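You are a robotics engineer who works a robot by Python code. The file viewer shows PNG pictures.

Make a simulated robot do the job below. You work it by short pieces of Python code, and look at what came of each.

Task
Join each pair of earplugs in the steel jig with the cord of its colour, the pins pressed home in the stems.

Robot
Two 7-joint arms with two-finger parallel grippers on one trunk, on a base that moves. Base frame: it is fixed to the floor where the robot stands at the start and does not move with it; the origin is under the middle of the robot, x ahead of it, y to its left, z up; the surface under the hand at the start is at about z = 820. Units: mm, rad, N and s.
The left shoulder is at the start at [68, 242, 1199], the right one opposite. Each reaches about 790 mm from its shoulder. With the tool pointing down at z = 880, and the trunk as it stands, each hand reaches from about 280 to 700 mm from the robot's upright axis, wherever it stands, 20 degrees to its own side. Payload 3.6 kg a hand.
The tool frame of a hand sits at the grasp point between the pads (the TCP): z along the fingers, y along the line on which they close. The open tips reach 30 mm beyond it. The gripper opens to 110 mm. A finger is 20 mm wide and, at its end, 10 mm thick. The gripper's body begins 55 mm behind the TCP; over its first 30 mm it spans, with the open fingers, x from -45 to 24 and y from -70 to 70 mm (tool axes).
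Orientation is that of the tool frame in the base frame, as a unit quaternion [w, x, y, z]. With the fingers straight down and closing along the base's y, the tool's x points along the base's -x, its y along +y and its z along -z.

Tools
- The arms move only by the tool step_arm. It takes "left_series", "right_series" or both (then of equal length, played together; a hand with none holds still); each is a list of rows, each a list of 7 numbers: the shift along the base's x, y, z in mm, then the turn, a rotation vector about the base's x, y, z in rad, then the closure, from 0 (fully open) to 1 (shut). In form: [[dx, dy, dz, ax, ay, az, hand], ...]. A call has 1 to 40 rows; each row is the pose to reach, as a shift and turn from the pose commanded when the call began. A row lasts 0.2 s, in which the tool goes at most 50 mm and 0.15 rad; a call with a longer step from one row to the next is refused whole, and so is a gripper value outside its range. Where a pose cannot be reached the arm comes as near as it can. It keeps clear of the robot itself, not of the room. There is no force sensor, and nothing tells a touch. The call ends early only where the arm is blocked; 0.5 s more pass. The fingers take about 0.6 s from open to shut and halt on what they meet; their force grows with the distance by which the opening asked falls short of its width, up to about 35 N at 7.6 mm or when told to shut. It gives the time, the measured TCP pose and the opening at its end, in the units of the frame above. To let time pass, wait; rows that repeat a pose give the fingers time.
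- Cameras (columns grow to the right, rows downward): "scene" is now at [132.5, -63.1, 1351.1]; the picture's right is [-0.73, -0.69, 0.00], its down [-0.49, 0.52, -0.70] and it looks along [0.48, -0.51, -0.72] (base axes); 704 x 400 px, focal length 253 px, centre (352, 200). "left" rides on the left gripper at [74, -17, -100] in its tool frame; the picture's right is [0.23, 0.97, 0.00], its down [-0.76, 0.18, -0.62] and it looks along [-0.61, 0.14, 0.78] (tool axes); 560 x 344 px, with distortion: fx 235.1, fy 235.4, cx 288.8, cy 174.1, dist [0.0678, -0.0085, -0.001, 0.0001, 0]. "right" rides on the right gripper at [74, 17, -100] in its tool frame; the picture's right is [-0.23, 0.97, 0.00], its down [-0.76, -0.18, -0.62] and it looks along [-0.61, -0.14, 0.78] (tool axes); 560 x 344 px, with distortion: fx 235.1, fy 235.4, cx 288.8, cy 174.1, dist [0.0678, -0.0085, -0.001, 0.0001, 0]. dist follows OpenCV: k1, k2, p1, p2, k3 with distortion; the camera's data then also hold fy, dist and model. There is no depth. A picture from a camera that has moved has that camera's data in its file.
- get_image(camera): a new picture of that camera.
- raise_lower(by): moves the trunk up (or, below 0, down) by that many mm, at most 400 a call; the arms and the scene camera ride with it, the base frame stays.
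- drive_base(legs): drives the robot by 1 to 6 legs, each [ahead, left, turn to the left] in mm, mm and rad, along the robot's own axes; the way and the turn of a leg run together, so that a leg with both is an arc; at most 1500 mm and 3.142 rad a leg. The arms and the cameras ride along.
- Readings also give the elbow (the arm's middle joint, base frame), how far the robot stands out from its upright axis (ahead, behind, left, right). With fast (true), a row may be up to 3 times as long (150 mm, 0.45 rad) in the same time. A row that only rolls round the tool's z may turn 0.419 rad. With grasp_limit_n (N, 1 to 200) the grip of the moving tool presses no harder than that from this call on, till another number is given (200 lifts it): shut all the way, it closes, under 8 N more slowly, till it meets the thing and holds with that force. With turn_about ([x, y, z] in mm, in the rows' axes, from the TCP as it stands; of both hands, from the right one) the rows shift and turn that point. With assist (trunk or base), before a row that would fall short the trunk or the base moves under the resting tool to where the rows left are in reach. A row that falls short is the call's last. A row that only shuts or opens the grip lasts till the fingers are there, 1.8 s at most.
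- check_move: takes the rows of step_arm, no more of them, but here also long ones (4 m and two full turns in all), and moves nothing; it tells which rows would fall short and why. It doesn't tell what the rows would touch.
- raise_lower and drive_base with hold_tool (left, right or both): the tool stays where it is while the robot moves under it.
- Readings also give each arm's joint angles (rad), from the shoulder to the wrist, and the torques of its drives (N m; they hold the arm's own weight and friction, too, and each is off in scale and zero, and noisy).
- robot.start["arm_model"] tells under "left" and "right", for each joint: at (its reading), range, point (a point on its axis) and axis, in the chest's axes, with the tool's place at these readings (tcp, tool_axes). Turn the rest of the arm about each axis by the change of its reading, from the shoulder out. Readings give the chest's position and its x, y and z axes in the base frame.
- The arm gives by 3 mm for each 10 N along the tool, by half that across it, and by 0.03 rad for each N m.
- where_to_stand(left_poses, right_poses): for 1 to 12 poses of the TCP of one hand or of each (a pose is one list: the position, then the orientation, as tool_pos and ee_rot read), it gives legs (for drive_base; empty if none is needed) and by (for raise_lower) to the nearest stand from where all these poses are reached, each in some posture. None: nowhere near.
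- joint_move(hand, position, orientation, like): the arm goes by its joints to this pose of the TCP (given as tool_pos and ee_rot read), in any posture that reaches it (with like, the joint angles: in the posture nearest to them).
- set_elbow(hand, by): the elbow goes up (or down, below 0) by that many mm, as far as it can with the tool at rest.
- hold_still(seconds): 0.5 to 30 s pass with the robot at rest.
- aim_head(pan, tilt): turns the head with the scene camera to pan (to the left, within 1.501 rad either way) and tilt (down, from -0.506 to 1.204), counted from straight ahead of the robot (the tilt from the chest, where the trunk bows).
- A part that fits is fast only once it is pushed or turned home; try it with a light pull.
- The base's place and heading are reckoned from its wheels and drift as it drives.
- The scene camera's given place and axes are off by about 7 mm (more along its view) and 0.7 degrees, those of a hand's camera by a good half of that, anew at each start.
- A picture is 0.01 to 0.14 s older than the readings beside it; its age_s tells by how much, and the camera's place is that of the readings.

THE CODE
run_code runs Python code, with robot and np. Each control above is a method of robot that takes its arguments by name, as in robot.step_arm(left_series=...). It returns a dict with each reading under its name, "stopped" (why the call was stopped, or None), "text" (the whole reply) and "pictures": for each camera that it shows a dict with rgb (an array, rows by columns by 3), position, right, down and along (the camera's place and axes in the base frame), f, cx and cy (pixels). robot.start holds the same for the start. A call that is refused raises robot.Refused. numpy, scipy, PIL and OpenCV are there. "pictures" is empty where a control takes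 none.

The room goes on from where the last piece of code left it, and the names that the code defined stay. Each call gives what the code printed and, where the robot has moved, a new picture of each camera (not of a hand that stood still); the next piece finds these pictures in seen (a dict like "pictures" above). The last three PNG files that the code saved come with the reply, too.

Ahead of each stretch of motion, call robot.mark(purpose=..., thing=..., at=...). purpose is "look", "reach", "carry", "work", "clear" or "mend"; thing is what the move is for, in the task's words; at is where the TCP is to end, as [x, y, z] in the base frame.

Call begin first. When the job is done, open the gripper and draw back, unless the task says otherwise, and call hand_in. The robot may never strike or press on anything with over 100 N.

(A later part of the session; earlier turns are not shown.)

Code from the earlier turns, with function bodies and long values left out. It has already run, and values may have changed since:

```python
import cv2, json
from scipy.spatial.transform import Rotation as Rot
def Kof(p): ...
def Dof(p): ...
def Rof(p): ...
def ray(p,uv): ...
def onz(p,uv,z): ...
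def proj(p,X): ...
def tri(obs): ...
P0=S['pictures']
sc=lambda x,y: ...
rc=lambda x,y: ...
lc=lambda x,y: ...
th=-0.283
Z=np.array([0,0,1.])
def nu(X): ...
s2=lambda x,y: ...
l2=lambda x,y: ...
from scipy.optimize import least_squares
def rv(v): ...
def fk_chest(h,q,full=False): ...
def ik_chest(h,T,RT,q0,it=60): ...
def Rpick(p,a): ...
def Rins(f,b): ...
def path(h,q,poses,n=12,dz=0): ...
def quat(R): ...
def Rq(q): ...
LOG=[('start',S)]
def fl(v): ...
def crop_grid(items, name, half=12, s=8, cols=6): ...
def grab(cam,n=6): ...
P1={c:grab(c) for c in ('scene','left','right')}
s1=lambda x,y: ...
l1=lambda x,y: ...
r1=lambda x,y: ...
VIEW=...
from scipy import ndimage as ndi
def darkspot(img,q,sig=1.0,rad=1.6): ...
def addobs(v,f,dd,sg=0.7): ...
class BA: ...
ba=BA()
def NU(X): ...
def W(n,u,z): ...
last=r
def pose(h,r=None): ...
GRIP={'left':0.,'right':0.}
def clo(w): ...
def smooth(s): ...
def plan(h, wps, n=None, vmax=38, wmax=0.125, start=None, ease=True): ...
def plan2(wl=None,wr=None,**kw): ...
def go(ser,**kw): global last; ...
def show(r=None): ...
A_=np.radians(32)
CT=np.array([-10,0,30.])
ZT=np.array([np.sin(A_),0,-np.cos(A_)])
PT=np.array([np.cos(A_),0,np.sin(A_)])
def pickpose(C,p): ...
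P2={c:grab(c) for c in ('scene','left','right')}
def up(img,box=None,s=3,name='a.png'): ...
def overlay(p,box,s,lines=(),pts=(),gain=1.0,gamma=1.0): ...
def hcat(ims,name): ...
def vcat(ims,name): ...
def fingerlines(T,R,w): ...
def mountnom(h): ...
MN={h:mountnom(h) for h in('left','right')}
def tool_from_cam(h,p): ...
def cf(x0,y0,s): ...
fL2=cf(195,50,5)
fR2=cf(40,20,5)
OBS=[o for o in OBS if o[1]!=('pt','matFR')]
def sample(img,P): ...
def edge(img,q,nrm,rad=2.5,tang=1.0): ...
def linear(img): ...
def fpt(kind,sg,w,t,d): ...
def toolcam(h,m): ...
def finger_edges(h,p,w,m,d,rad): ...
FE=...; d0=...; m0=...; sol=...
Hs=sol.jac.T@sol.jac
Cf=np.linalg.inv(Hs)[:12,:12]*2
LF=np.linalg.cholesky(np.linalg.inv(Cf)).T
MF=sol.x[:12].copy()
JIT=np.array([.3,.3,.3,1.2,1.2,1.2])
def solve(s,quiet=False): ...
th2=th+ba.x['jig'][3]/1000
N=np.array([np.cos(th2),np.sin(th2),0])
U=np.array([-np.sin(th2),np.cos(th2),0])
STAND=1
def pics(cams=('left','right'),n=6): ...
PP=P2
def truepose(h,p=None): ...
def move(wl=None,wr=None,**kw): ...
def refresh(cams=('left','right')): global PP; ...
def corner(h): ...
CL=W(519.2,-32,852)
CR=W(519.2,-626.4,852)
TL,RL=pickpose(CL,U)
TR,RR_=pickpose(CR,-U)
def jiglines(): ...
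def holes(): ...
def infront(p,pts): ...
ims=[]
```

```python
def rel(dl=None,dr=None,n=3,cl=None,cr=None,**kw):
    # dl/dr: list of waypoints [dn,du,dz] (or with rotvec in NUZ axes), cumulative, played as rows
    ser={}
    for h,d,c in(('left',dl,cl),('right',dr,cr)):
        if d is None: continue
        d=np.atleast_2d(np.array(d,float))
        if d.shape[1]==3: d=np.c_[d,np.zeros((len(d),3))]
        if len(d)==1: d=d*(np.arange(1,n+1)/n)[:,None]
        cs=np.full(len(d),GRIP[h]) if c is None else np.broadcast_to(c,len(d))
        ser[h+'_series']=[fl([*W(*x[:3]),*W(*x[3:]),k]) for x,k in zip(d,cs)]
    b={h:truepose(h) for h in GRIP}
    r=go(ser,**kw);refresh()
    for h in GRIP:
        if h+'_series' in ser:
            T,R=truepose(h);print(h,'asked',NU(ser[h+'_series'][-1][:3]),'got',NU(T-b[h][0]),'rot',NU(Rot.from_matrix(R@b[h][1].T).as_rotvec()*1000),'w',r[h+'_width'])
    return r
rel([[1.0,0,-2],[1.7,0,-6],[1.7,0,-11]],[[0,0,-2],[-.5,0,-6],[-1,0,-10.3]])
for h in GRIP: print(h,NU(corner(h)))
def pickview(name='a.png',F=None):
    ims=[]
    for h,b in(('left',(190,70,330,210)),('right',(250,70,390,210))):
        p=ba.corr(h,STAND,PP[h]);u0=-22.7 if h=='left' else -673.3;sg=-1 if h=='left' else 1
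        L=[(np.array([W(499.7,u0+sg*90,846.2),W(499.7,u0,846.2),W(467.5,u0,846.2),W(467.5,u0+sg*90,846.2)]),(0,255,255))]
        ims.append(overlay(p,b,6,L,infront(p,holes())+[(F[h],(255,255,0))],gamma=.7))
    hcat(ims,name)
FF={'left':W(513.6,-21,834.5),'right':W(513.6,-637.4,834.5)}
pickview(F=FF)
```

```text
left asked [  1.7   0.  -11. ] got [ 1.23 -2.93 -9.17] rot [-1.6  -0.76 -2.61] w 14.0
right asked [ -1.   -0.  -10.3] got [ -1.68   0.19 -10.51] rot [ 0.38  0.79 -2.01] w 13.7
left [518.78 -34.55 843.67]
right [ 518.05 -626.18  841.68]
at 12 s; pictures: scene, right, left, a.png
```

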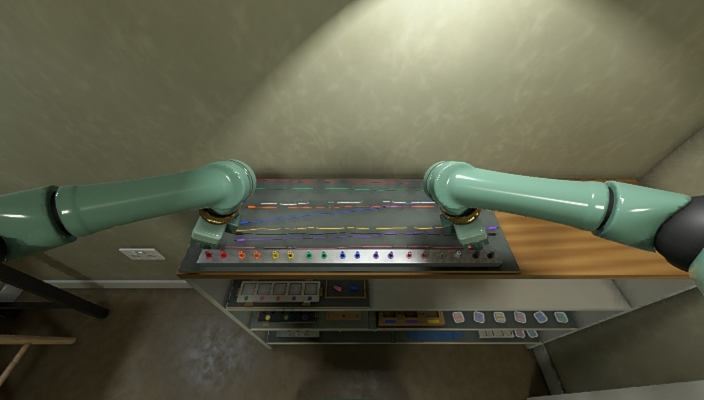

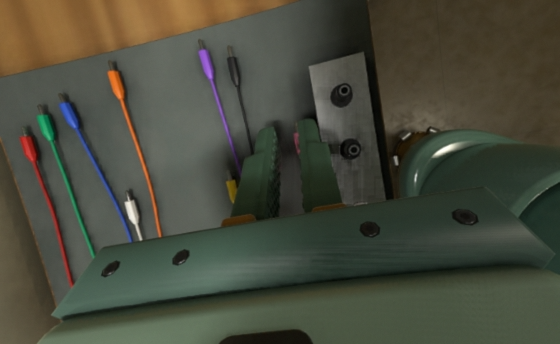

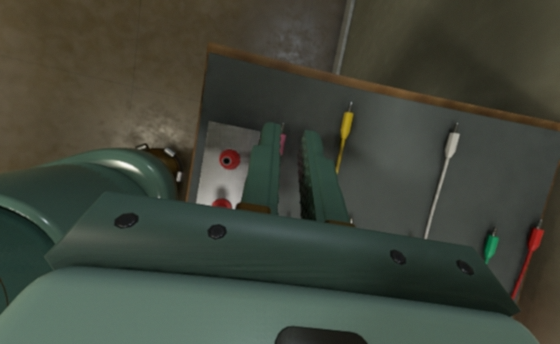

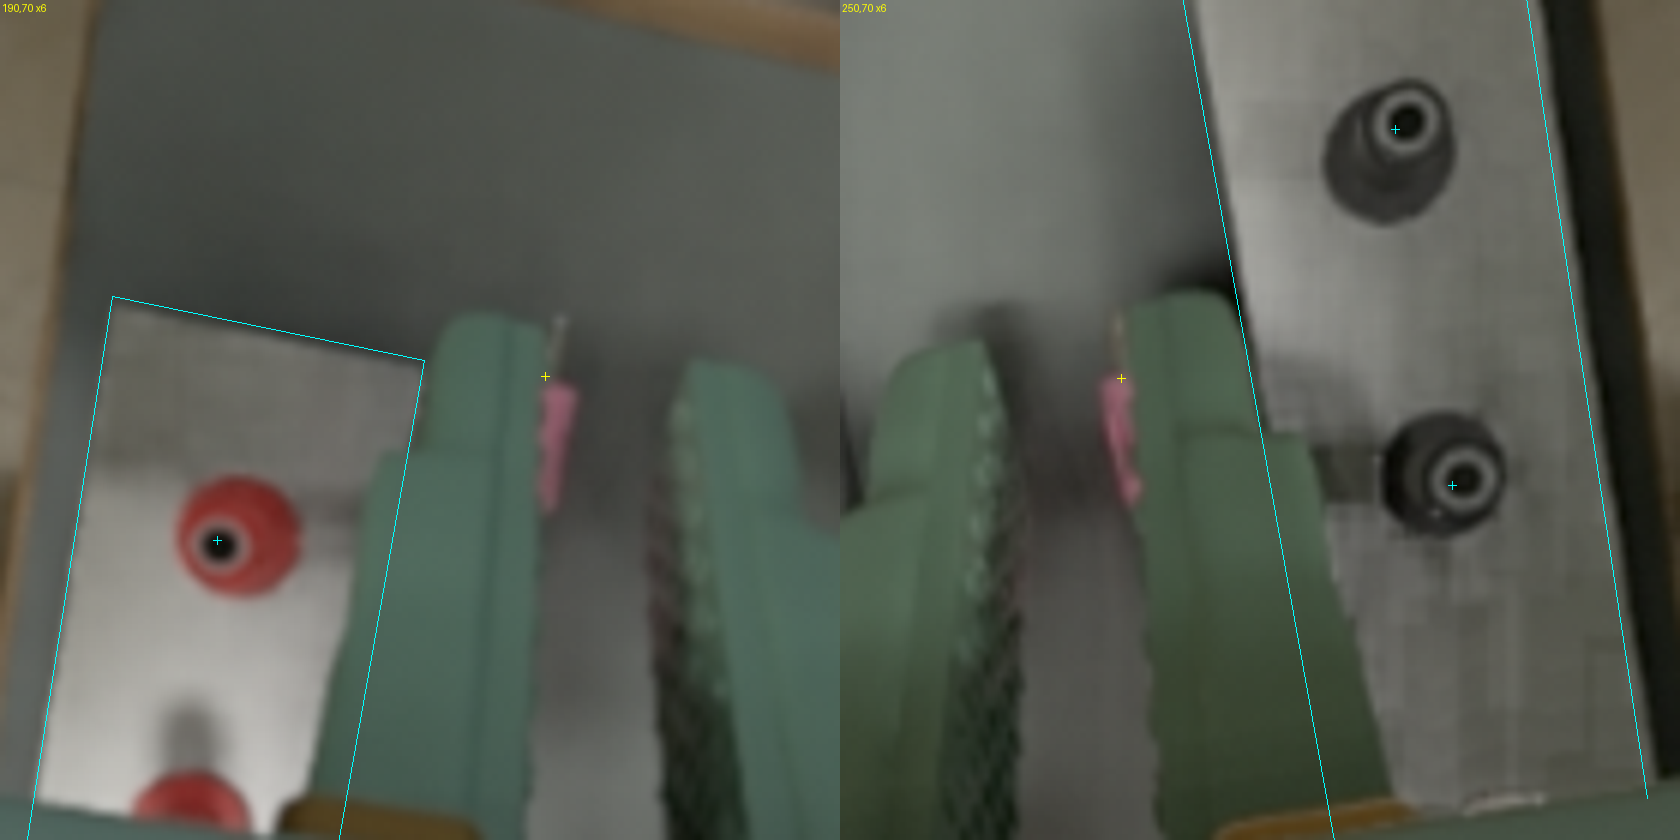

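```python
for l in LOG[-3:]:
    print(l[1]['left_joint torques'],l[1]['right_joint torques'],NU(l[1]['left_tool_pos']),NU(l[1]['right_tool_pos']))
def track(pref,pnew,X,rad=7,search=5):
    # warp a horizontal patch round X from the reference view, match it in the new one
    c=proj(pnew,X);h=int(rad);ci=np.round(c).astype(int)
    if not(h+search<ci[0]<560-h-search-1 and h+search<ci[1]<344-h-search-1): return None,0
    yy,xx=np.mgrid[-h:h+1,-h:h+1];px=np.stack([xx+c[0],yy+c[1]],-1).reshape(-1,1,2).astype(float)
    nn=cv2.undistortPoints(px,Kof(pnew),Dof(pnew))[:,0];d=np.c_[nn,np.ones(len(nn))]@Rof(pnew).T
    Pw=pnew['position']+d*((X[2]-pnew['position'][2])/d[:,2])[:,None]
    q=proj(pref,Pw).reshape(2*h+1,2*h+1,2).astype(np.float32)
    tp=cv2.remap(pref['rgb'].astype(np.float32),q[...,0],q[...,1],cv2.INTER_CUBIC)
    k=8;img=pnew['rgb'].astype(np.float32);win=img[ci[1]-h-search:ci[1]+h+search+1,ci[0]-h-search:ci[0]+h+search+1]
    f=lambda a:cv2.resize(a,None,fx=k,fy=k,interpolation=cv2.INTER_CUBIC)
    m=cv2.matchTemplate(f(win),f(tp),cv2.TM_CCOEFF_NORMED);j=np.unravel_index(np.argmax(m),m.shape)
    return ci+np.array([j[1],j[0]])/k-search,m.max()
JIT=np.array([.7,.7,.7,1.5,1.5,1.5])
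def locate(h,p,obs,prior=None,st=None,verbose=True):
    # obs: (X, uv, sigma); returns jitter
    prior=JIT if prior is None else prior;st=st or STAND;Xs=np.array([o[0] for o in obs]);uv=np.array([o[1] for o in obs]);sg=np.array([o[2] for o in obs])[:,None]
    f=lambda j:np.r_[((np.atleast_2d(proj(ba.corr(h,st,p,j=j),Xs))-uv)/sg).ravel(),j/prior]
    so=least_squares(f,np.zeros(6),loss='soft_l1',f_scale=2)
    if verbose: print(h,'jit',NU(so.x[:3]),NU(so.x[3:]),'rms',np.sqrt(np.mean((so.fun[:-6].reshape(-1,2)*sg)**2)).round(2),len(obs))
    return so.x
def tool_true(h,pc):
    # tool pose from a corrected camera
    tc=toolcam(h,ba.x[('mount',h)]);R=Rof(pc)@Rof(tc).T;return pc['position']-R@tc['position'],R
REF={'left':ba.cam('L2'),'right':ba.cam('R2')}
def loc_pick(h,keys):
    p=ba.corr(h,STAND,PP[h]);obs=[]
    for k in keys:
        X=ba.pt(k);q0=proj(REF[h],X)
        if k[0]=='hole':
            q=darkspot(p['rgb'],proj(p,X),sig=2,rad=3.5);sc_=1
        else: q,sc_=track(REF[h],p,X,rad=9 if k[0]=='slv' else 5)
        if q is not None and sc_>0.85: obs.append((X,np.array(q),0.25))
    j=locate(h,PP[h],obs);pc=ba.corr(h,STAND,PP[h],j=j);T,R=tool_true(h,pc);print('  corner',NU(T+R@CT));return pc
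KL=[('hole',0),('pt','jigFL'),('slv','yellowL'),('slv','whiteL'),('slv','greenL'),('slv','redL')]
KR=[('hole',17),('hole',16),('pt','jigFR'),('pt','jigBR')]+[('slv',c+'R') for c in('purple','black','orange','blue','green','red','white')]
pcl=loc_pick('left',KL);pcr=loc_pick('right',KR)
for h,pc,q in(('left',pcl,cf(190,70,6)(576,391)),('right',pcr,cf(250,70,6)(1102-840,380))): print(NU(onz(pc,q,834.5)))
```

```text
[12.83, 3.02, 4.34, 1.2, -0.14, -0.35, 0.07] [13.27, 0.78, 6.81, 1.14, -0.2, -0.3, -0.07] [518.91 -39.64 916.9 ] [ 514.51 -618.92  918.4 ]
[12.99, 4.42, 3.99, 1.6, -0.31, -0.31, 0.14] [12.95, 1.38, 6.77, 1.74, -0.21, -0.34, -0.04] [517.74 -36.54 884.3 ] [ 520.42 -617.8   882.6 ]
[13.32, 3.51, 4.01, 1.49, -0.12, -0.45, 0.14] [13.25, 1.17, 6.54, 1.67, -0.13, -0.4, 0.0] [519.91 -41.75 874.3 ] [ 520.09 -618.83  872.1 ]
left jit [-0.16  0.48  0.24] [0.59 0.64 3.2 ] rms 0.22 6
  corner [518.53 -33.92 843.9 ]
right jit [0.69 0.37 0.01] [-0.5  -1.66 -2.43] rms 0.28 11
  corner [ 519.   -625.93  841.72]
[517.19 -21.27 834.5 ]
[ 516.77 -637.42  834.5 ]
at 12 s; pictures: none, as the robot has not moved
```

```python
rel([[-.6,.8,-2],[-.9,1.4,-6],[-.9,1.4,-10],[-.9,1.4,-11.8]],[[-1.1,-.3,-1.5],[-1.6,-.5,-4.5],[-1.6,-.5,-8],[-1.6,-.5,-9.7]])
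print(last['left_joint torques'],last['right_joint torques'])
pcl=loc_pick('left',KL);pcr=loc_pick('right',KR)
pickview(F=FF)
```

```text
left asked [ -0.9   1.4 -11.8] got [  0.95   4.97 -12.22] rot [-0.32  1.39  1.79] w 14.0
right asked [-1.6 -0.5 -9.7] got [ -0.02  -0.93 -10.32] rot [ 0.52  1.54 -0.17] w 13.7
[13.04, 3.56, 4.14, 1.53, -0.27, -0.28, 0.1] [13.37, 1.03, 6.85, 1.75, -0.17, -0.41, 0.03]
left jit [-0.31 -0.73 -0.03] [-0.13  1.26  3.68] rms 0.27 5
  corner [519.17 -30.27 831.4 ]
right jit [0.32 0.38 0.69] [-1.45 -0.8  -5.33] rms 0.42 10
  corner [ 518.44 -627.02  832.06]
at 13 s; pictures: scene, right, left, a.png
```

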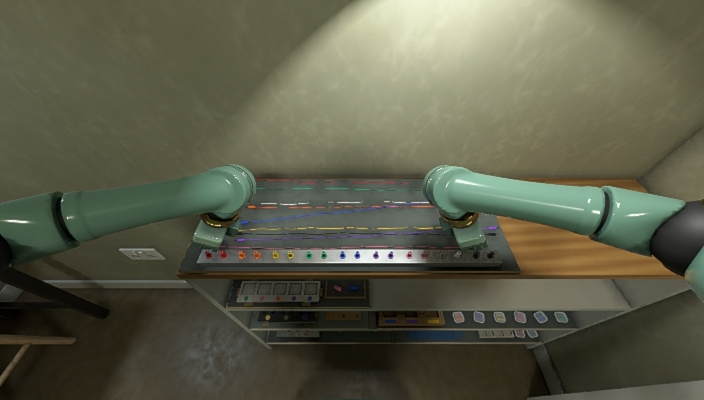

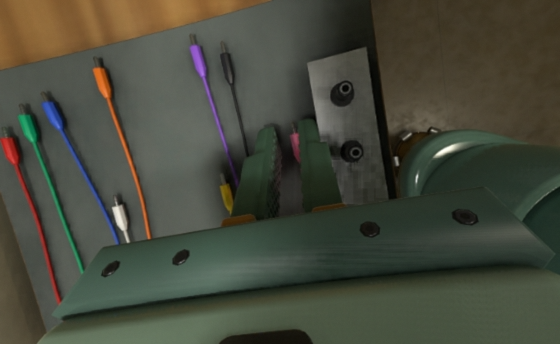

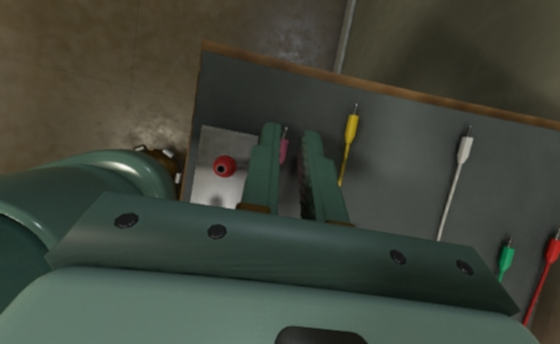

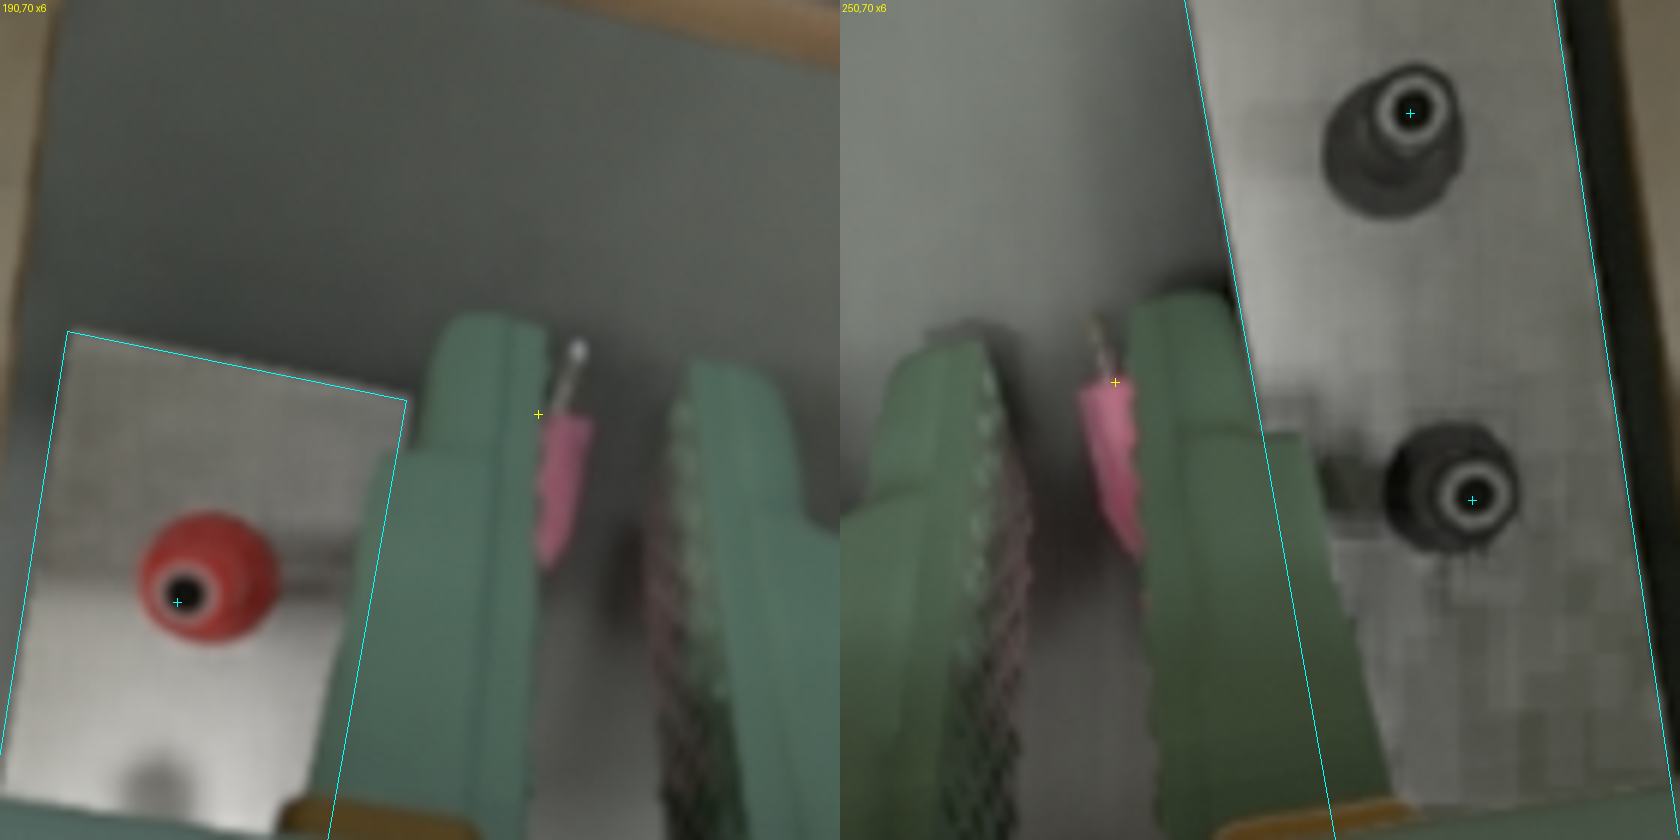

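```python
robot.mark(purpose='reach',thing='pink cord, both sleeves',at=fl(last['left_tool_pos']))
rel([[0,0,0]],[[0,0,0]],n=1,cl=1.,cr=1.,grasp_limit_n=25)
print(last['time'])
pickview(F=FF)
```

```text
left asked [0. 0. 0.] got [-0.2  -2.18  0.14] rot [ 2.48  2.04 -0.67] w 5.0
right asked [0. 0. 0.] got [ 0.92 -0.2  -0.18] rot [ 0.04 -6.92 -0.41] w 5.2
14.6
at 15 s; pictures: scene, right, left, a.png
```

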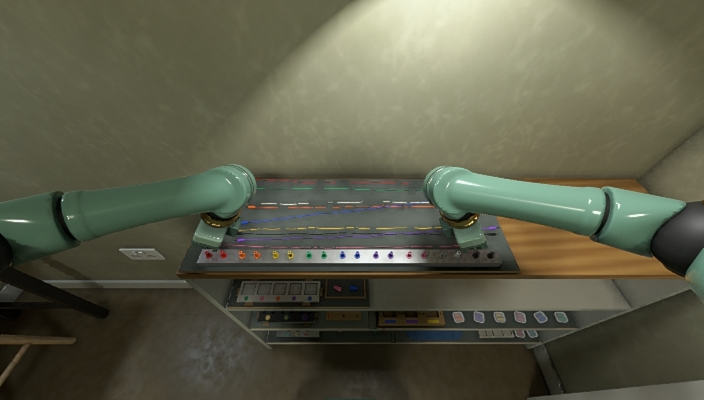

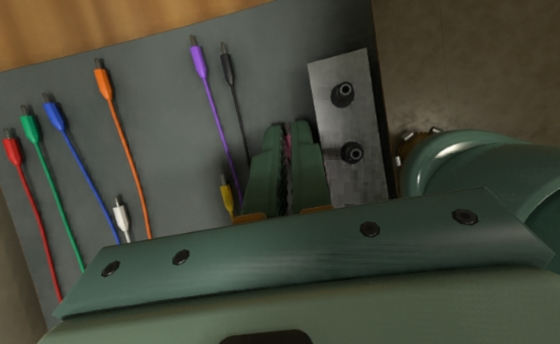

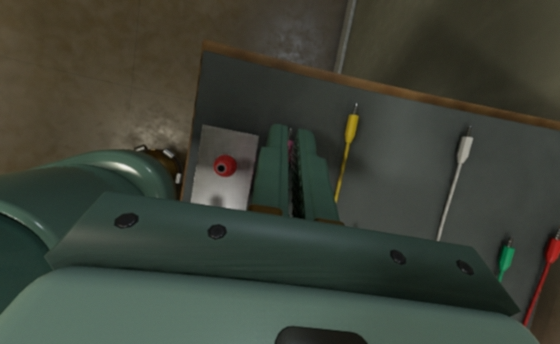

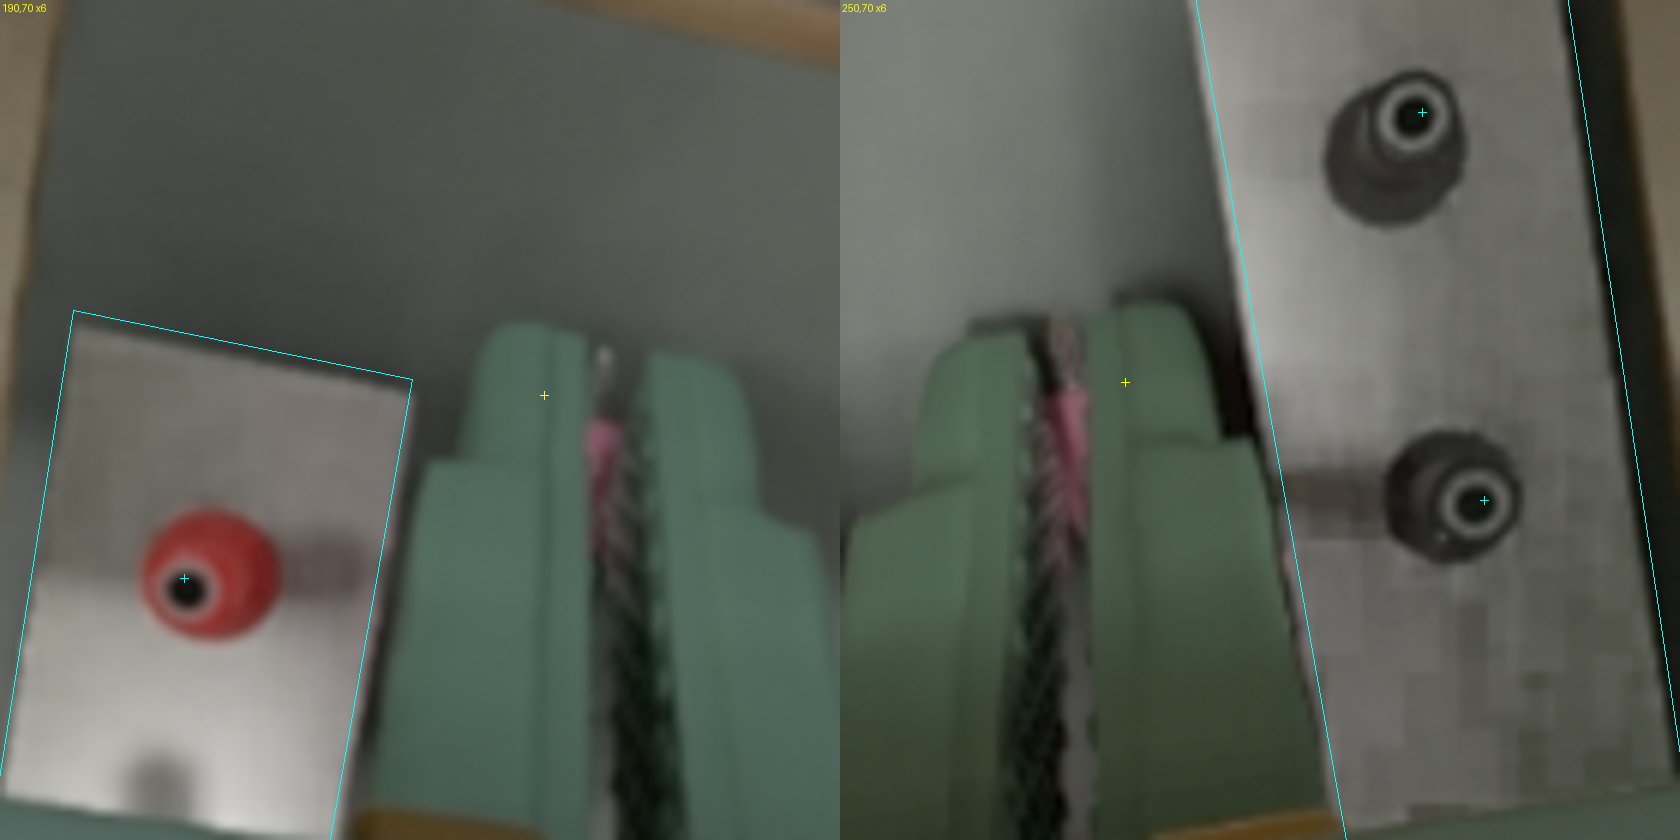

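```python
JIT=np.array([.9,.9,.7,2.5,2.5,2.5])
pcl=loc_pick('left',KL);pcr=loc_pick('right',KR)
HOLD={}
def toolsh(X): return np.array([(X-CT)@PT,X[1],(X-CT)@ZT])
def fromsh(s,y,hh): return CT+s*PT+hh*ZT+np.array([0,y,0])
for h,pc,f,qf,qt in(('left',pcl,cf(190,70,6),(600,423),(606,346)),('right',pcr,cf(250,70,6),(1070-840,392),(1058-840,318))):
    T,R=tool_true(h,pc);a_=toolsh(R.T@(onz(pc,f(*qf),834.5)-T));b_=toolsh(R.T@(onz(pc,f(*qt),834.5)-T));print(h,a_,b_);HOLD[h]=fromsh(b_[0],0,b_[2])
B_=np.pi/2-A_
YAW=np.radians(45)
FD={'left':np.cos(YAW)*N-np.sin(YAW)*U,'right':np.cos(YAW)*N+np.sin(YAW)*U}
RI={h:Rins(FD[h],B_) for h in FD}
def tipose(h,X,R=None): R=RI[h] if R is None else R;return X-R@HOLD[h],R
def handpts(h,T,R):
    cs=-1 if h=='left' else 1
    P=[[x,y,30] for x in(-10,10) for y in(-14,14)]+[[x,y,z] for x in(-45,24) for y in(-54,54) for z in(-55,-110)]+[[x,cs*y,z] for x in(60,110) for y in(0,45) for z in(-85,-135)]
    return T+np.array(P,float)@R.T
def slerp(Ra,Rb,s): return rv(Rot.from_matrix(Rb@Ra.T).as_rotvec()*s)@Ra
def clearance(ser):
    for k,rows in ser.items():
        h=k[:-7];T0,R0_=truepose(h);out=[]
        for r_ in rows:
            P=np.array([NU(x) for x in handpts(h,T0+r_[:3],rv(r_[3:6])@R0_)])
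            out.append((round(P[:4,2].min()),round(P[4:12,2].min()),round(P[12:,2].min()),round(P[:,0].max())))
        print(h,out)
print(NU(np.r_[last['robot x, y, heading'][:2],0]),Rot.from_matrix(RI['left']@truepose('left')[1].T).magnitude())
h12,h13=ba.pt(('hole',12)),ba.pt(('hole',13))
def tip(h): T,R=truepose(h);return T+R@HOLD[h]
wl=[];wr=[]
tl,tr=NU(tip('left')),NU(tip('right'));Rl,Rr=truepose('left')[1],truepose('right')[1]
gl=h12+Z*14;gr=h12-FD['right']*65+Z*30
for s_,pl_,pr_ in((0,W(tl[0]+3,tl[1]-5,860),W(tr[0]+3,tr[1]+5,860)),(.15,W(528,-90,915),W(528,-630,915)),(.55,W(530,-290,935),W(520,-610,930)),(.92,W(512,-450,905),W(470,-555,910)),(1,gl,gr)):
    wl.append((*tipose('left',pl_,slerp(Rl,RI['left'],s_)),1.));wr.append((*tipose('right',pr_,slerp(Rr,RI['right'],s_)),1.))
ser=move(wl,wr,check=True);clearance(ser)
```

```text
left jit [-0.26  1.03  0.29] [0.12 0.89 4.38] rms 0.26 5
  corner [519.03 -30.57 831.88]
right jit [-0.43  0.59  0.3 ] [-5.16  0.48 -5.32] rms 0.26 10
  corner [ 518.62 -627.58  831.46]
left [9.04 0.71 2.59] [17.24 -0.22  2.55]
right [10.34 -0.52  3.03] [18.14 -0.27  3.02]
[  64.97 -348.42    0.  ] 1.7242965921185247
19 every row is in reach
left [(841, 894, 976, 575), (862, 917, 997, 577), (890, 949, 1023, 581), (911, 974, 1041, 583), (919, 987, 1046, 585), (925, 998, 1046, 585), (931, 1007, 1045, 585), (935, 1013, 1041, 583), (937, 1012, 1031, 580), (938, 1010, 1020, 575), (938, 1006, 1007, 570), (936, 1000, 991, 565), (931, 991, 973, 559), (925, 979, 952, 552), (918, 966, 930, 542), (909, 952, 908, 529), (896, 934, 882, 515), (882, 917, 861, 501), (877, 910, 853, 495)]
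right [(841, 894, 975, 574), (861, 916, 996, 577), (892, 952, 1024, 581), (913, 978, 1042, 584), (919, 989, 1044, 584), (924, 998, 1044, 582), (929, 1005, 1042, 580), (932, 1009, 1035, 576), (933, 1007, 1025, 571), (933, 1004, 1013, 565), (933, 1001, 1000, 559), (932, 995, 985, 549), (928, 987, 968, 537), (924, 978, 949, 523), (919, 967, 930, 506), (913, 956, 911, 488), (905, 943, 891, 471), (897, 931, 876, 456), (894, 927, 870, 450)]
at 15 s; pictures: scene
```

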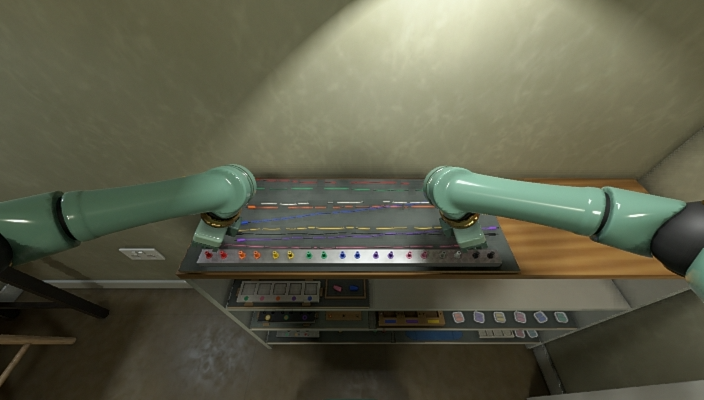

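```python
robot.mark(purpose='carry',thing='pink cord',at=fl(wl[-1][0]))
move(wl,wr);show()
for h in GRIP: print(h,NU(tip(h)))
def insview(X,name='a.png',half=45,s=9,extra=()):
    ims=[]
    for h in('left','right'):
        p=ba.corr(h,STAND,PP[h]);c=np.round(proj(p,X)).astype(int);b=(c[0]-half,c[1]-half,c[0]+half,c[1]+half)
        im=overlay(p,b,s,pts=infront(p,holes())+[(tip(k),(255,255,0)) for k in GRIP]+list(extra),gamma=.7);ims.append(im)
    hcat(ims,name)
insview(h12+Z*12)
PS=grab('scene');up(PS['rgb'],(170,150,560,330),4,'s.png')
```

```text
left [ 461.5  -453.79  902.7 ] w 5.0 q [0.714, 0.25, -1.326, 2.016, 0.33, -1.283, 1.15] elb [307.75 -60.69 941.7 ]
right [ 416.2  -543.68  919.7 ] w 5.2 q [0.234, 1.354, -0.857, 2.464, 0.253, -0.475, 0.941] elb [ 157.89 -893.22 1111.1 ]
t 19.0 base [-30.6, -353.1, -0.276] chest [16.5, -367.9, 1200.3]
left [ 481.68 -474.45  877.96]
right [ 435.81 -524.08  893.84]
at 19 s; pictures: scene, right, left, a.png, s.png
```

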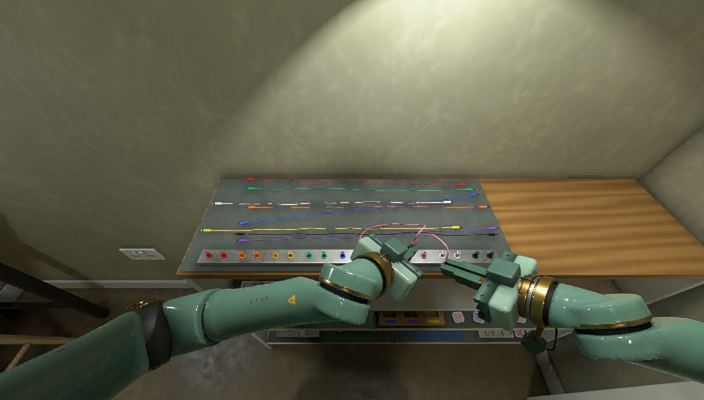

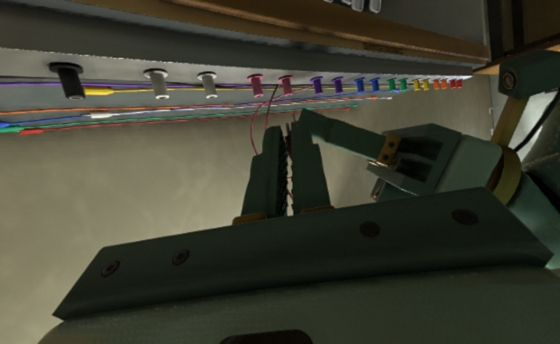

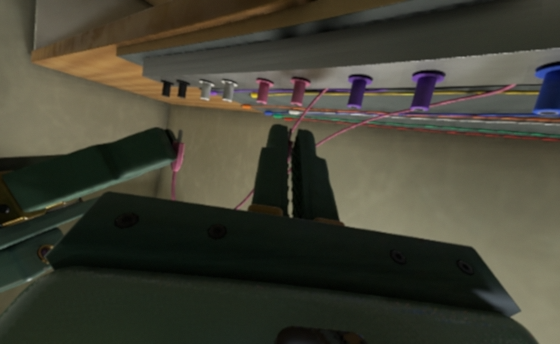

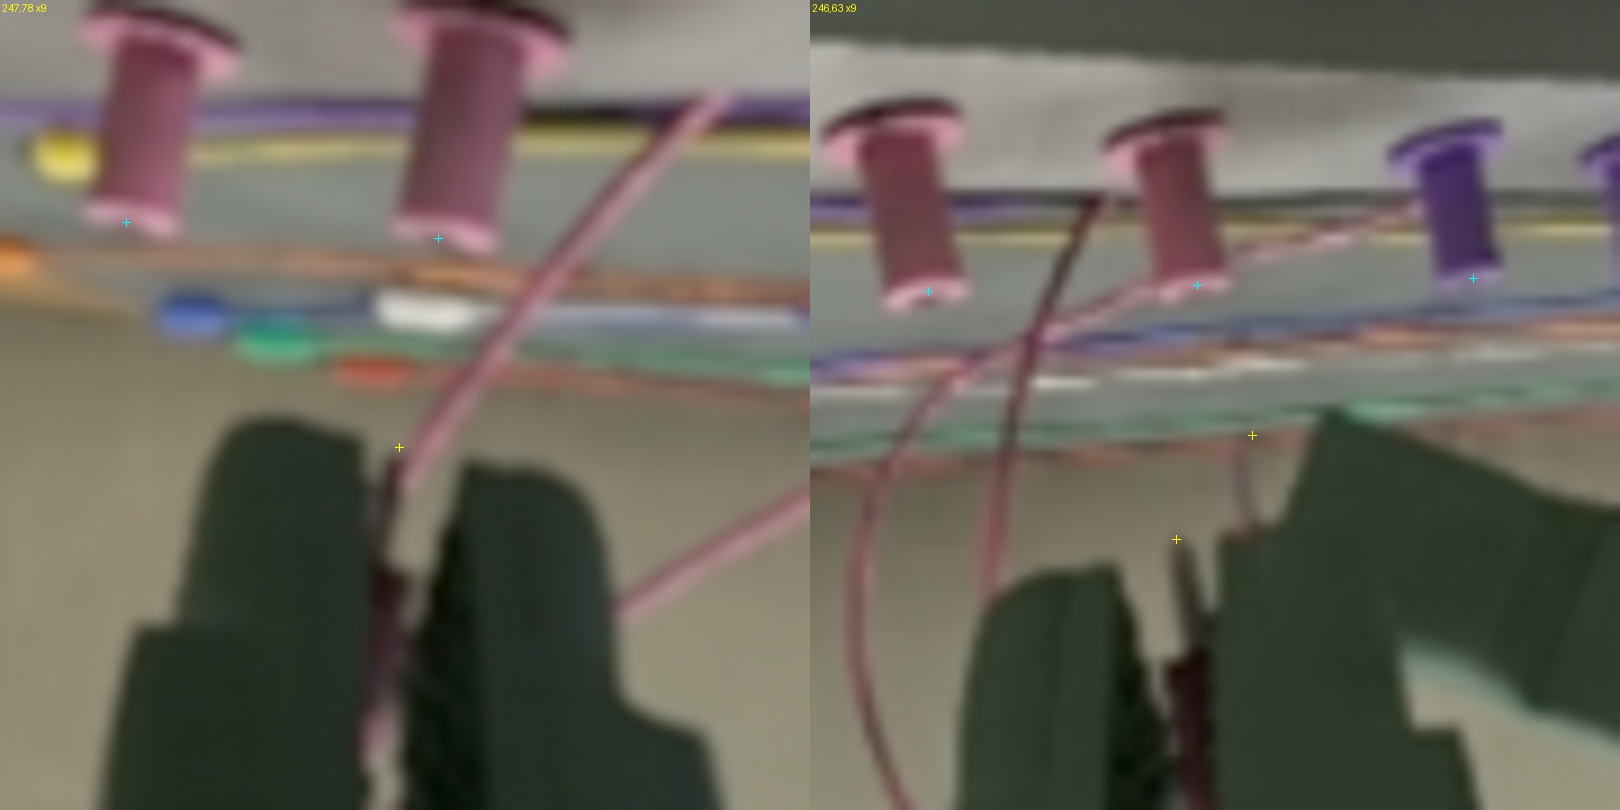

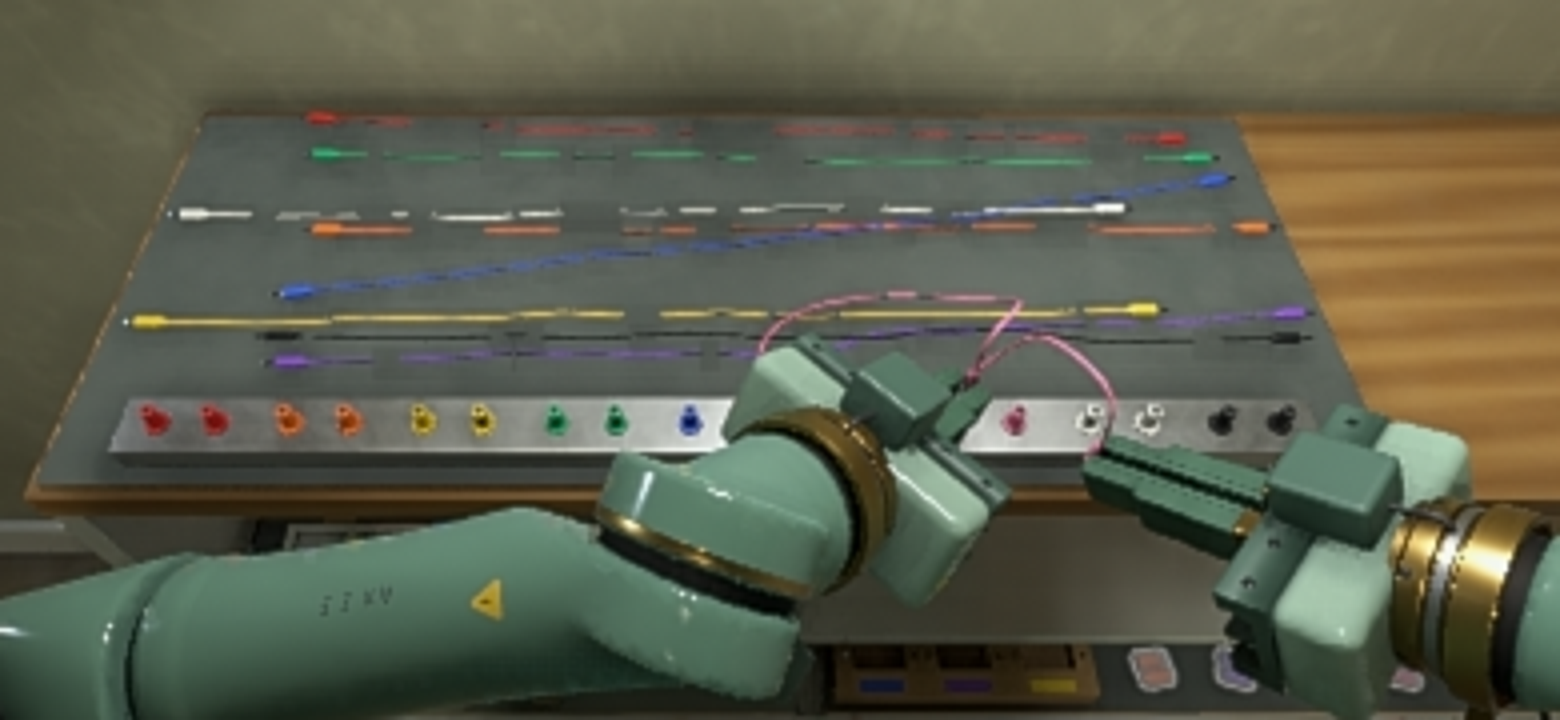

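```python
ZJ=846.2;ZTOP=float(ba.x['jig'][2]);RS=3.3;NF=467.45
HOLE=np.array([ba.pt(('hole',i)) for i in range(18)]);DONE=set()
def edges_batch(img,Q,NR,rad,tang=0.7):
    t=np.arange(-rad-.5,rad+.51,.1);TG=np.c_[-NR[:,1],NR[:,0]]
    P=Q[:,None,None,:]+t[None,None,:,None]*NR[:,None,None,:]+np.linspace(-tang,tang,3)[None,:,None,None]*TG[:,None,None,:]
    v=sample(img,P).mean(1);g=np.linalg.norm(v[:,10:]-v[:,:-10],axis=2);tt=t[5:-5];i=np.argmax(g*(1-0.25*(tt/rad)**2),1)
    ok=(i>0)&(i<len(tt)-1);return Q+tt[i][:,None]*NR,g[np.arange(len(i)),i],ok
def jig_model(pc,maxd=330):
    o=pc['position'];X=[];TG=[];ID=[];SD=[]
    for i,Hc in enumerate(HOLE):
        v=Hc-o;v[2]=0;d=np.linalg.norm(v)
        if d>maxd: continue
        v/=d;sd=np.cross(v,Z)
        for z in(-10,-8,-6,-4,-2.5):
            for sg in(1,-1): X.append(Hc+Z*z+sg*RS*sd);TG.append(Z);ID.append(i);SD.append(sg*sd)
        if i not in DONE:
            for a in(-.7,0,.7): X.append(Hc+RS*(-v*np.cos(a)+sd*np.sin(a)));TG.append(v*np.sin(a)+sd*np.cos(a));ID.append(100+i);SD.append(0*sd)
    for u in np.arange(-670,-24,6.):
        x=W(NF,u,ZJ)
        if np.linalg.norm(x-o)<260: X.append(x);TG.append(U);ID.append(-1);SD.append(0*Z)
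    X,TG,ID,SD=map(np.array,(X,TG,ID,SD));c=(X-o)@Rof(pc);k=c[:,2]>0.55*np.linalg.norm(c,axis=1)
    X,TG,ID,SD=X[k],TG[k],ID[k],SD[k];q=proj(pc,X)
    k=(q[:,0]>8)&(q[:,0]<551)&(q[:,1]>8)&(q[:,1]<180)&~((q[:,0]>248)&(q[:,0]<330)&(q[:,1]>118))
    return X[k],TG[k],ID[k],SD[k]
def loc_jig(h,p=None,j0=None,prior=None,rads=(4,2.5,1.5),verbose=True):
    p=p or PP[h];img=np.sqrt(np.clip(p['rgb'],0,255)*255).astype(np.float32);z=np.r_[np.zeros(6) if j0 is None else j0,0,0];prior=JIT if prior is None else prior
    for rad in rads:
        pc=ba.corr(h,STAND,p,j=z[:6]);X,TG,ID,SD=jig_model(pc);q=proj(pc,X);tg=proj(pc,X+TG*.5)-q;tg/=np.linalg.norm(tg,axis=1)[:,None];NR=np.c_[-tg[:,1],tg[:,0]]
        E,g,ok=edges_batch(img,q,NR,rad);ok&=g>6;X,ID,SD,E,NR=X[ok],ID[ok],SD[ok],E[ok],NR[ok]
        sig=np.where(ID>=100,.6,np.where(ID<0,.6,.35))
        def f(z):
            e=((proj(ba.corr(h,STAND,p,j=z[:6]),X+SD*z[6]+np.outer(ID==-1,Z)*z[7])-E)*NR).sum(1);return np.r_[e/sig,z[:6]/prior,z[6]/.3,z[7]/.3]
        so=least_squares(f,z,loss='cauchy',f_scale=1.5);z=so.x
    e=so.fun[:len(ID)]*sig;pc=ba.corr(h,STAND,p,j=z[:6]);pc['E']=E;pc['j']=z[:6]
    sgn=np.sign(((proj(pc,X+np.cross(X-pc['position'],Z)/np.linalg.norm(X-pc['position'],axis=1)[:,None])-proj(pc,X))*NR).sum(1))
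    pc['off']={i:round(float(np.median((-e*sgn)[ID==i])),2) for i in range(18) if (ID==i).sum()>5}
    if verbose: print(h,'jit',NU(z[:3]),NU(z[3:6]),z[6:],'med',np.median(np.abs(e)).round(2),len(e),pc['off'])
    return pc
PC={h:loc_jig(h) for h in GRIP}
vcat([overlay(PC[h],(30,30,550,200),3,pts=[(e,(0,255,255)) for e in PC[h]['E']],gamma=.7) for h in GRIP],'a.png')
hcat([overlay(PC['left'],(150,115,210,185),13,gamma=.6),overlay(PC['left'],(270,115,310,185),13,gamma=.45)],'b.png')
hcat([overlay(PC['right'],(268,95,328,165),13,gamma=.5)],'c.png')
```

```text
left jit [-0.71 -0.41  0.68] [-0.49 -0.46  3.13] [0.17 0.14] med 0.2 111 {10: -0.06, 11: -0.04, 12: 0.02, 13: 0.08, 14: -0.17, 15: -0.35, 16: 0.09, 17: 0.09}
right jit [-1.43 -0.76  0.1 ] [ 3.97  0.16 -0.87] [0.15 1.16] med 0.13 105 {9: 0.01, 10: -0.04, 11: 0.01, 12: 0.01, 13: 0.09, 14: -0.08, 15: 0.13, 16: -0.02}
at 19 s; pictures: a.png, b.png, c.png
```

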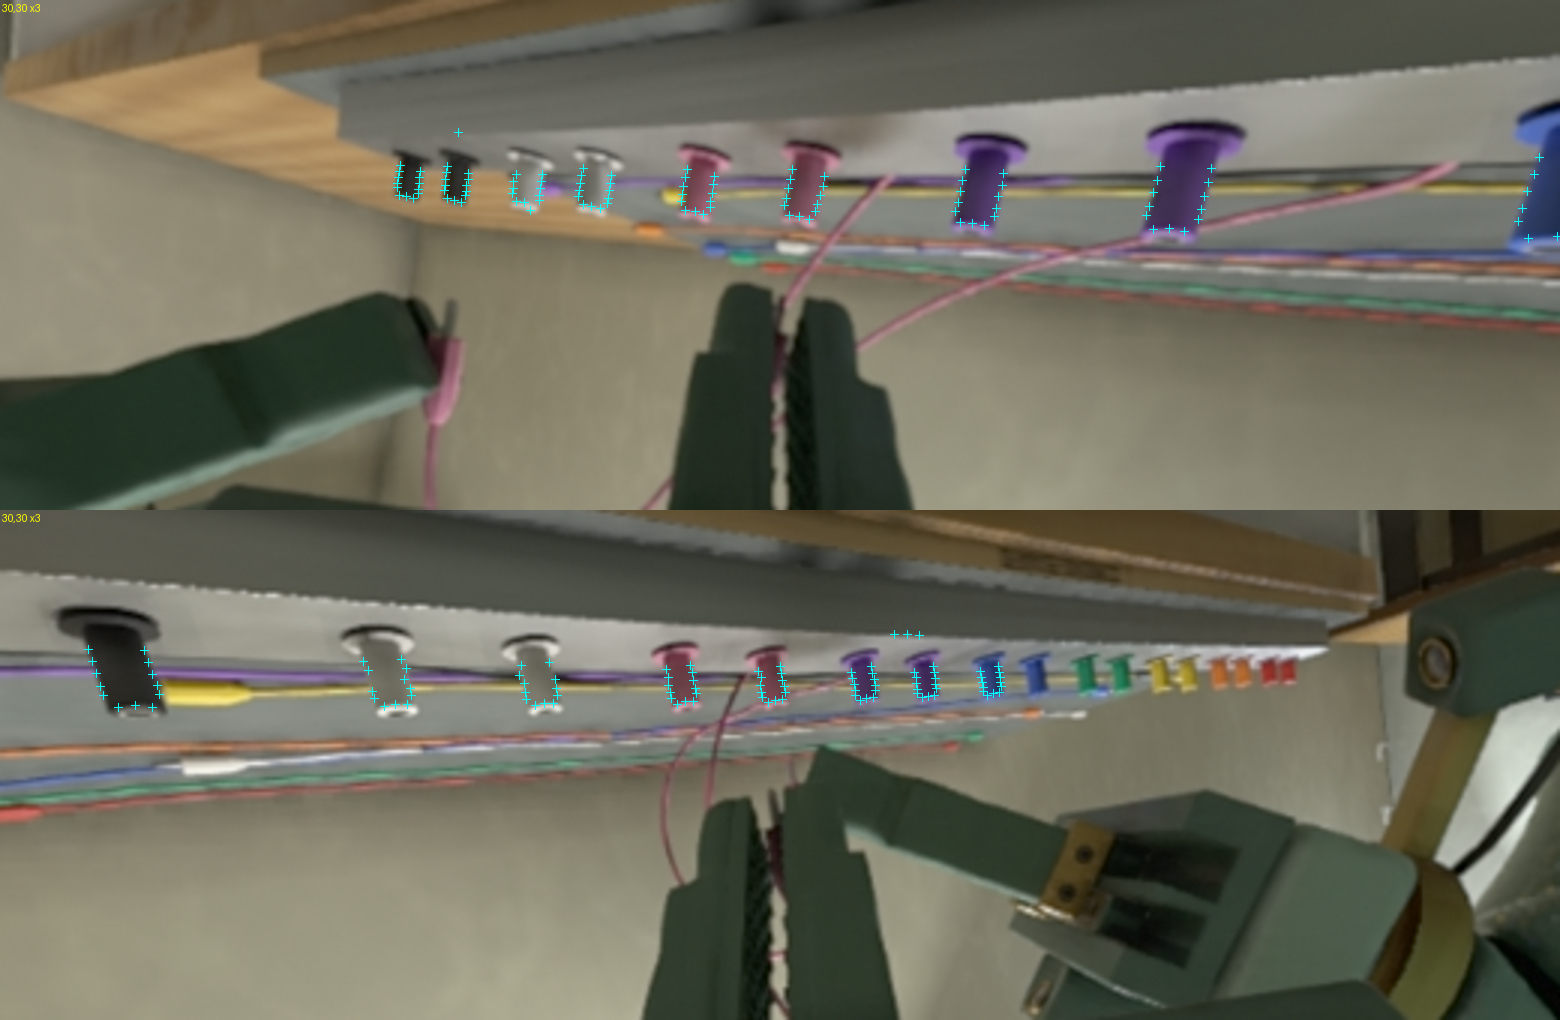

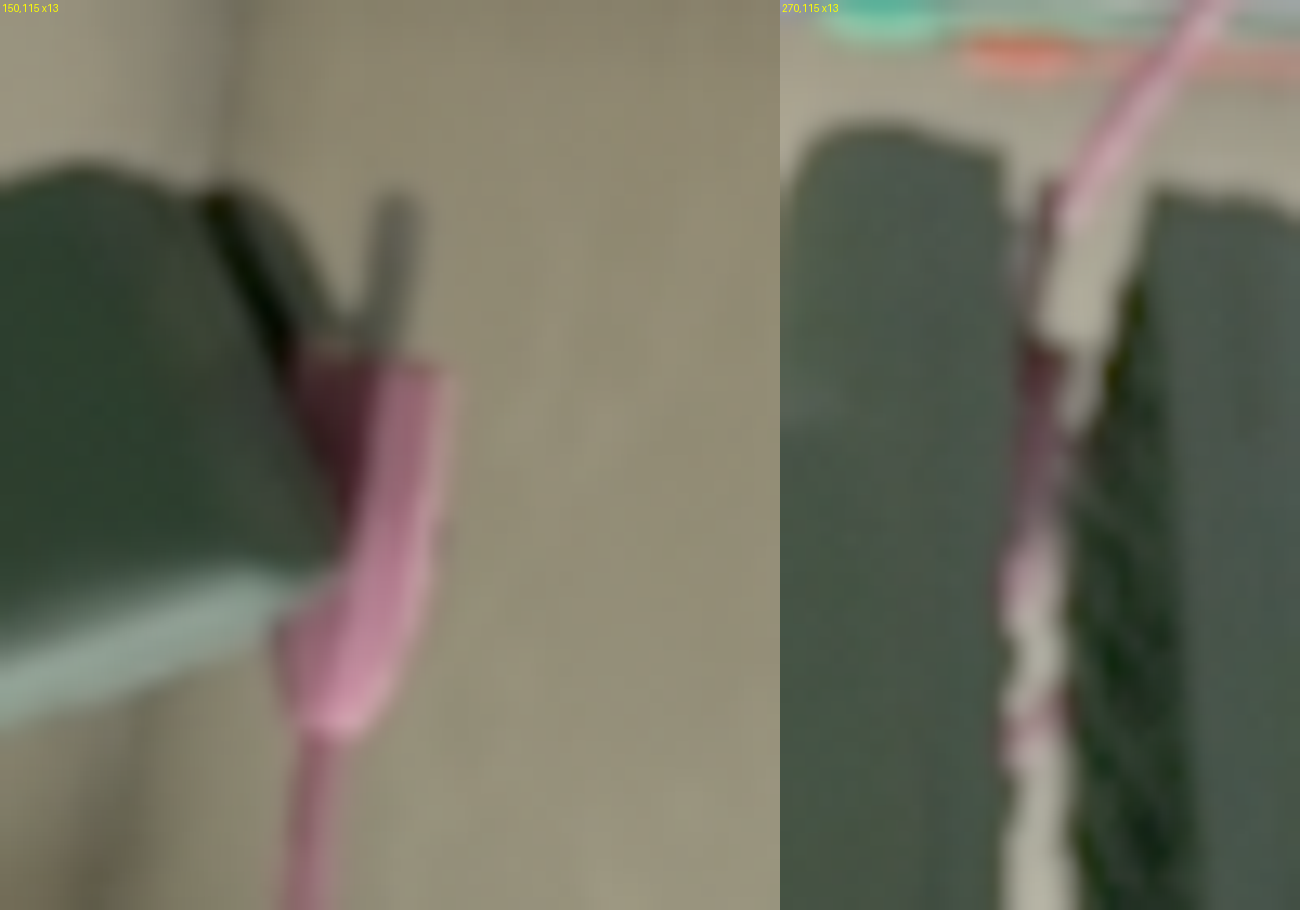

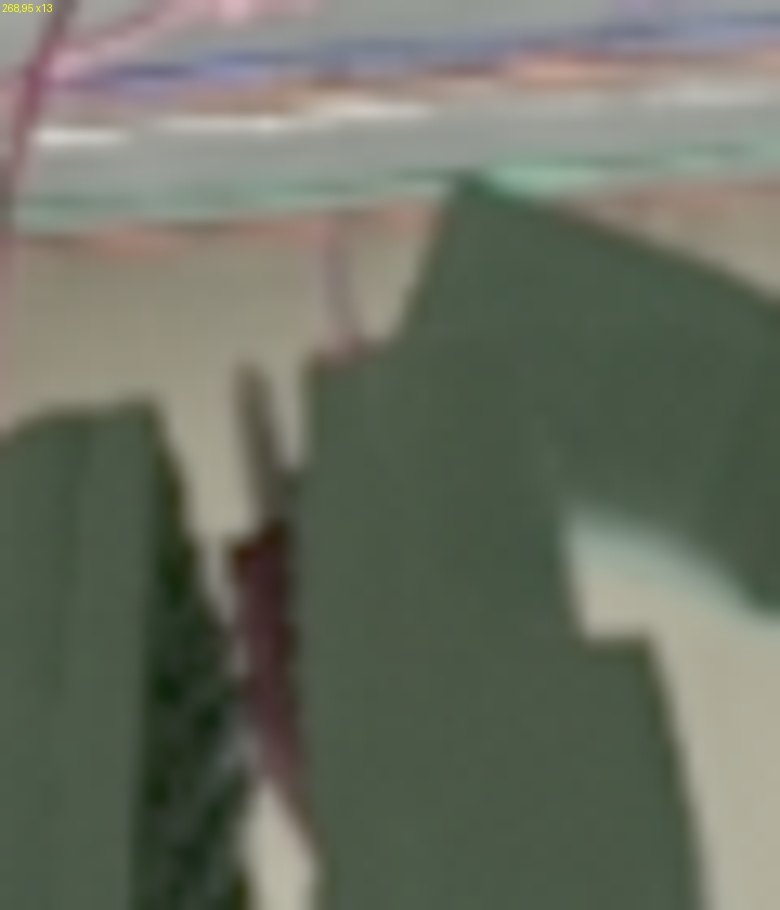

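```python
def circle(c,r,ax=Z,n=24):
    ax=ax/np.linalg.norm(ax);a=np.cross(ax,[.3,.5,.1]);a/=np.linalg.norm(a);b=np.cross(ax,a);t=np.linspace(0,2*np.pi,n+1)
    return c+r*(np.outer(np.cos(t),a)+np.outer(np.sin(t),b))
def pinlines(pc,tipw,ax,col=(255,255,0)):
    # ax: from the tip towards the cord
    sd=np.cross(ax,tipw-pc['position']);sd/=np.linalg.norm(sd)
    prof=[(0,0),(.3,.7),(1,1),(7.7,1),(7.7,3.3),(21.5,3.3),(27.3,1.7)]
    return [(np.array([tipw+ax*s+sg*sd*r for s,r in prof]),col) for sg in(1,-1)]
AX={h:-PT for h in GRIP}
def pin_world(h):
    T,R=tool_true(h,PC[h]);return T+R@HOLD[h],R@AX[h]
def jigview(h,box,s,gamma=.6):
    pc=PC[h];L=[(np.array([W(NF,u,ZJ) for u in np.linspace(-672,-24,90) if (W(NF,u,ZJ)-pc['position'])@pc['along']>.5*np.linalg.norm(W(NF,u,ZJ)-pc['position'])]),(0,255,0))]
    for X,_ in infront(pc,holes()): L.append((circle(X,RS),(0,255,255)))
    for k in GRIP: L+=pinlines(pc,*pin_world(k))
    return overlay(pc,box,s,L,gamma=gamma)
vcat([jigview('left',(160,50,380,175),7),jigview('right',(160,50,380,175),7)],'a.png')
for h in GRIP: print(h,NU(pin_world(h)[0]),NU(pin_world(h)[1]))
```

```text
left [ 481.28 -474.48  878.74] [0. 0. 1.]
right [ 434.47 -524.88  894.3 ] [ 0.   -0.01  1.  ]
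at 19 s; pictures: a.png
```

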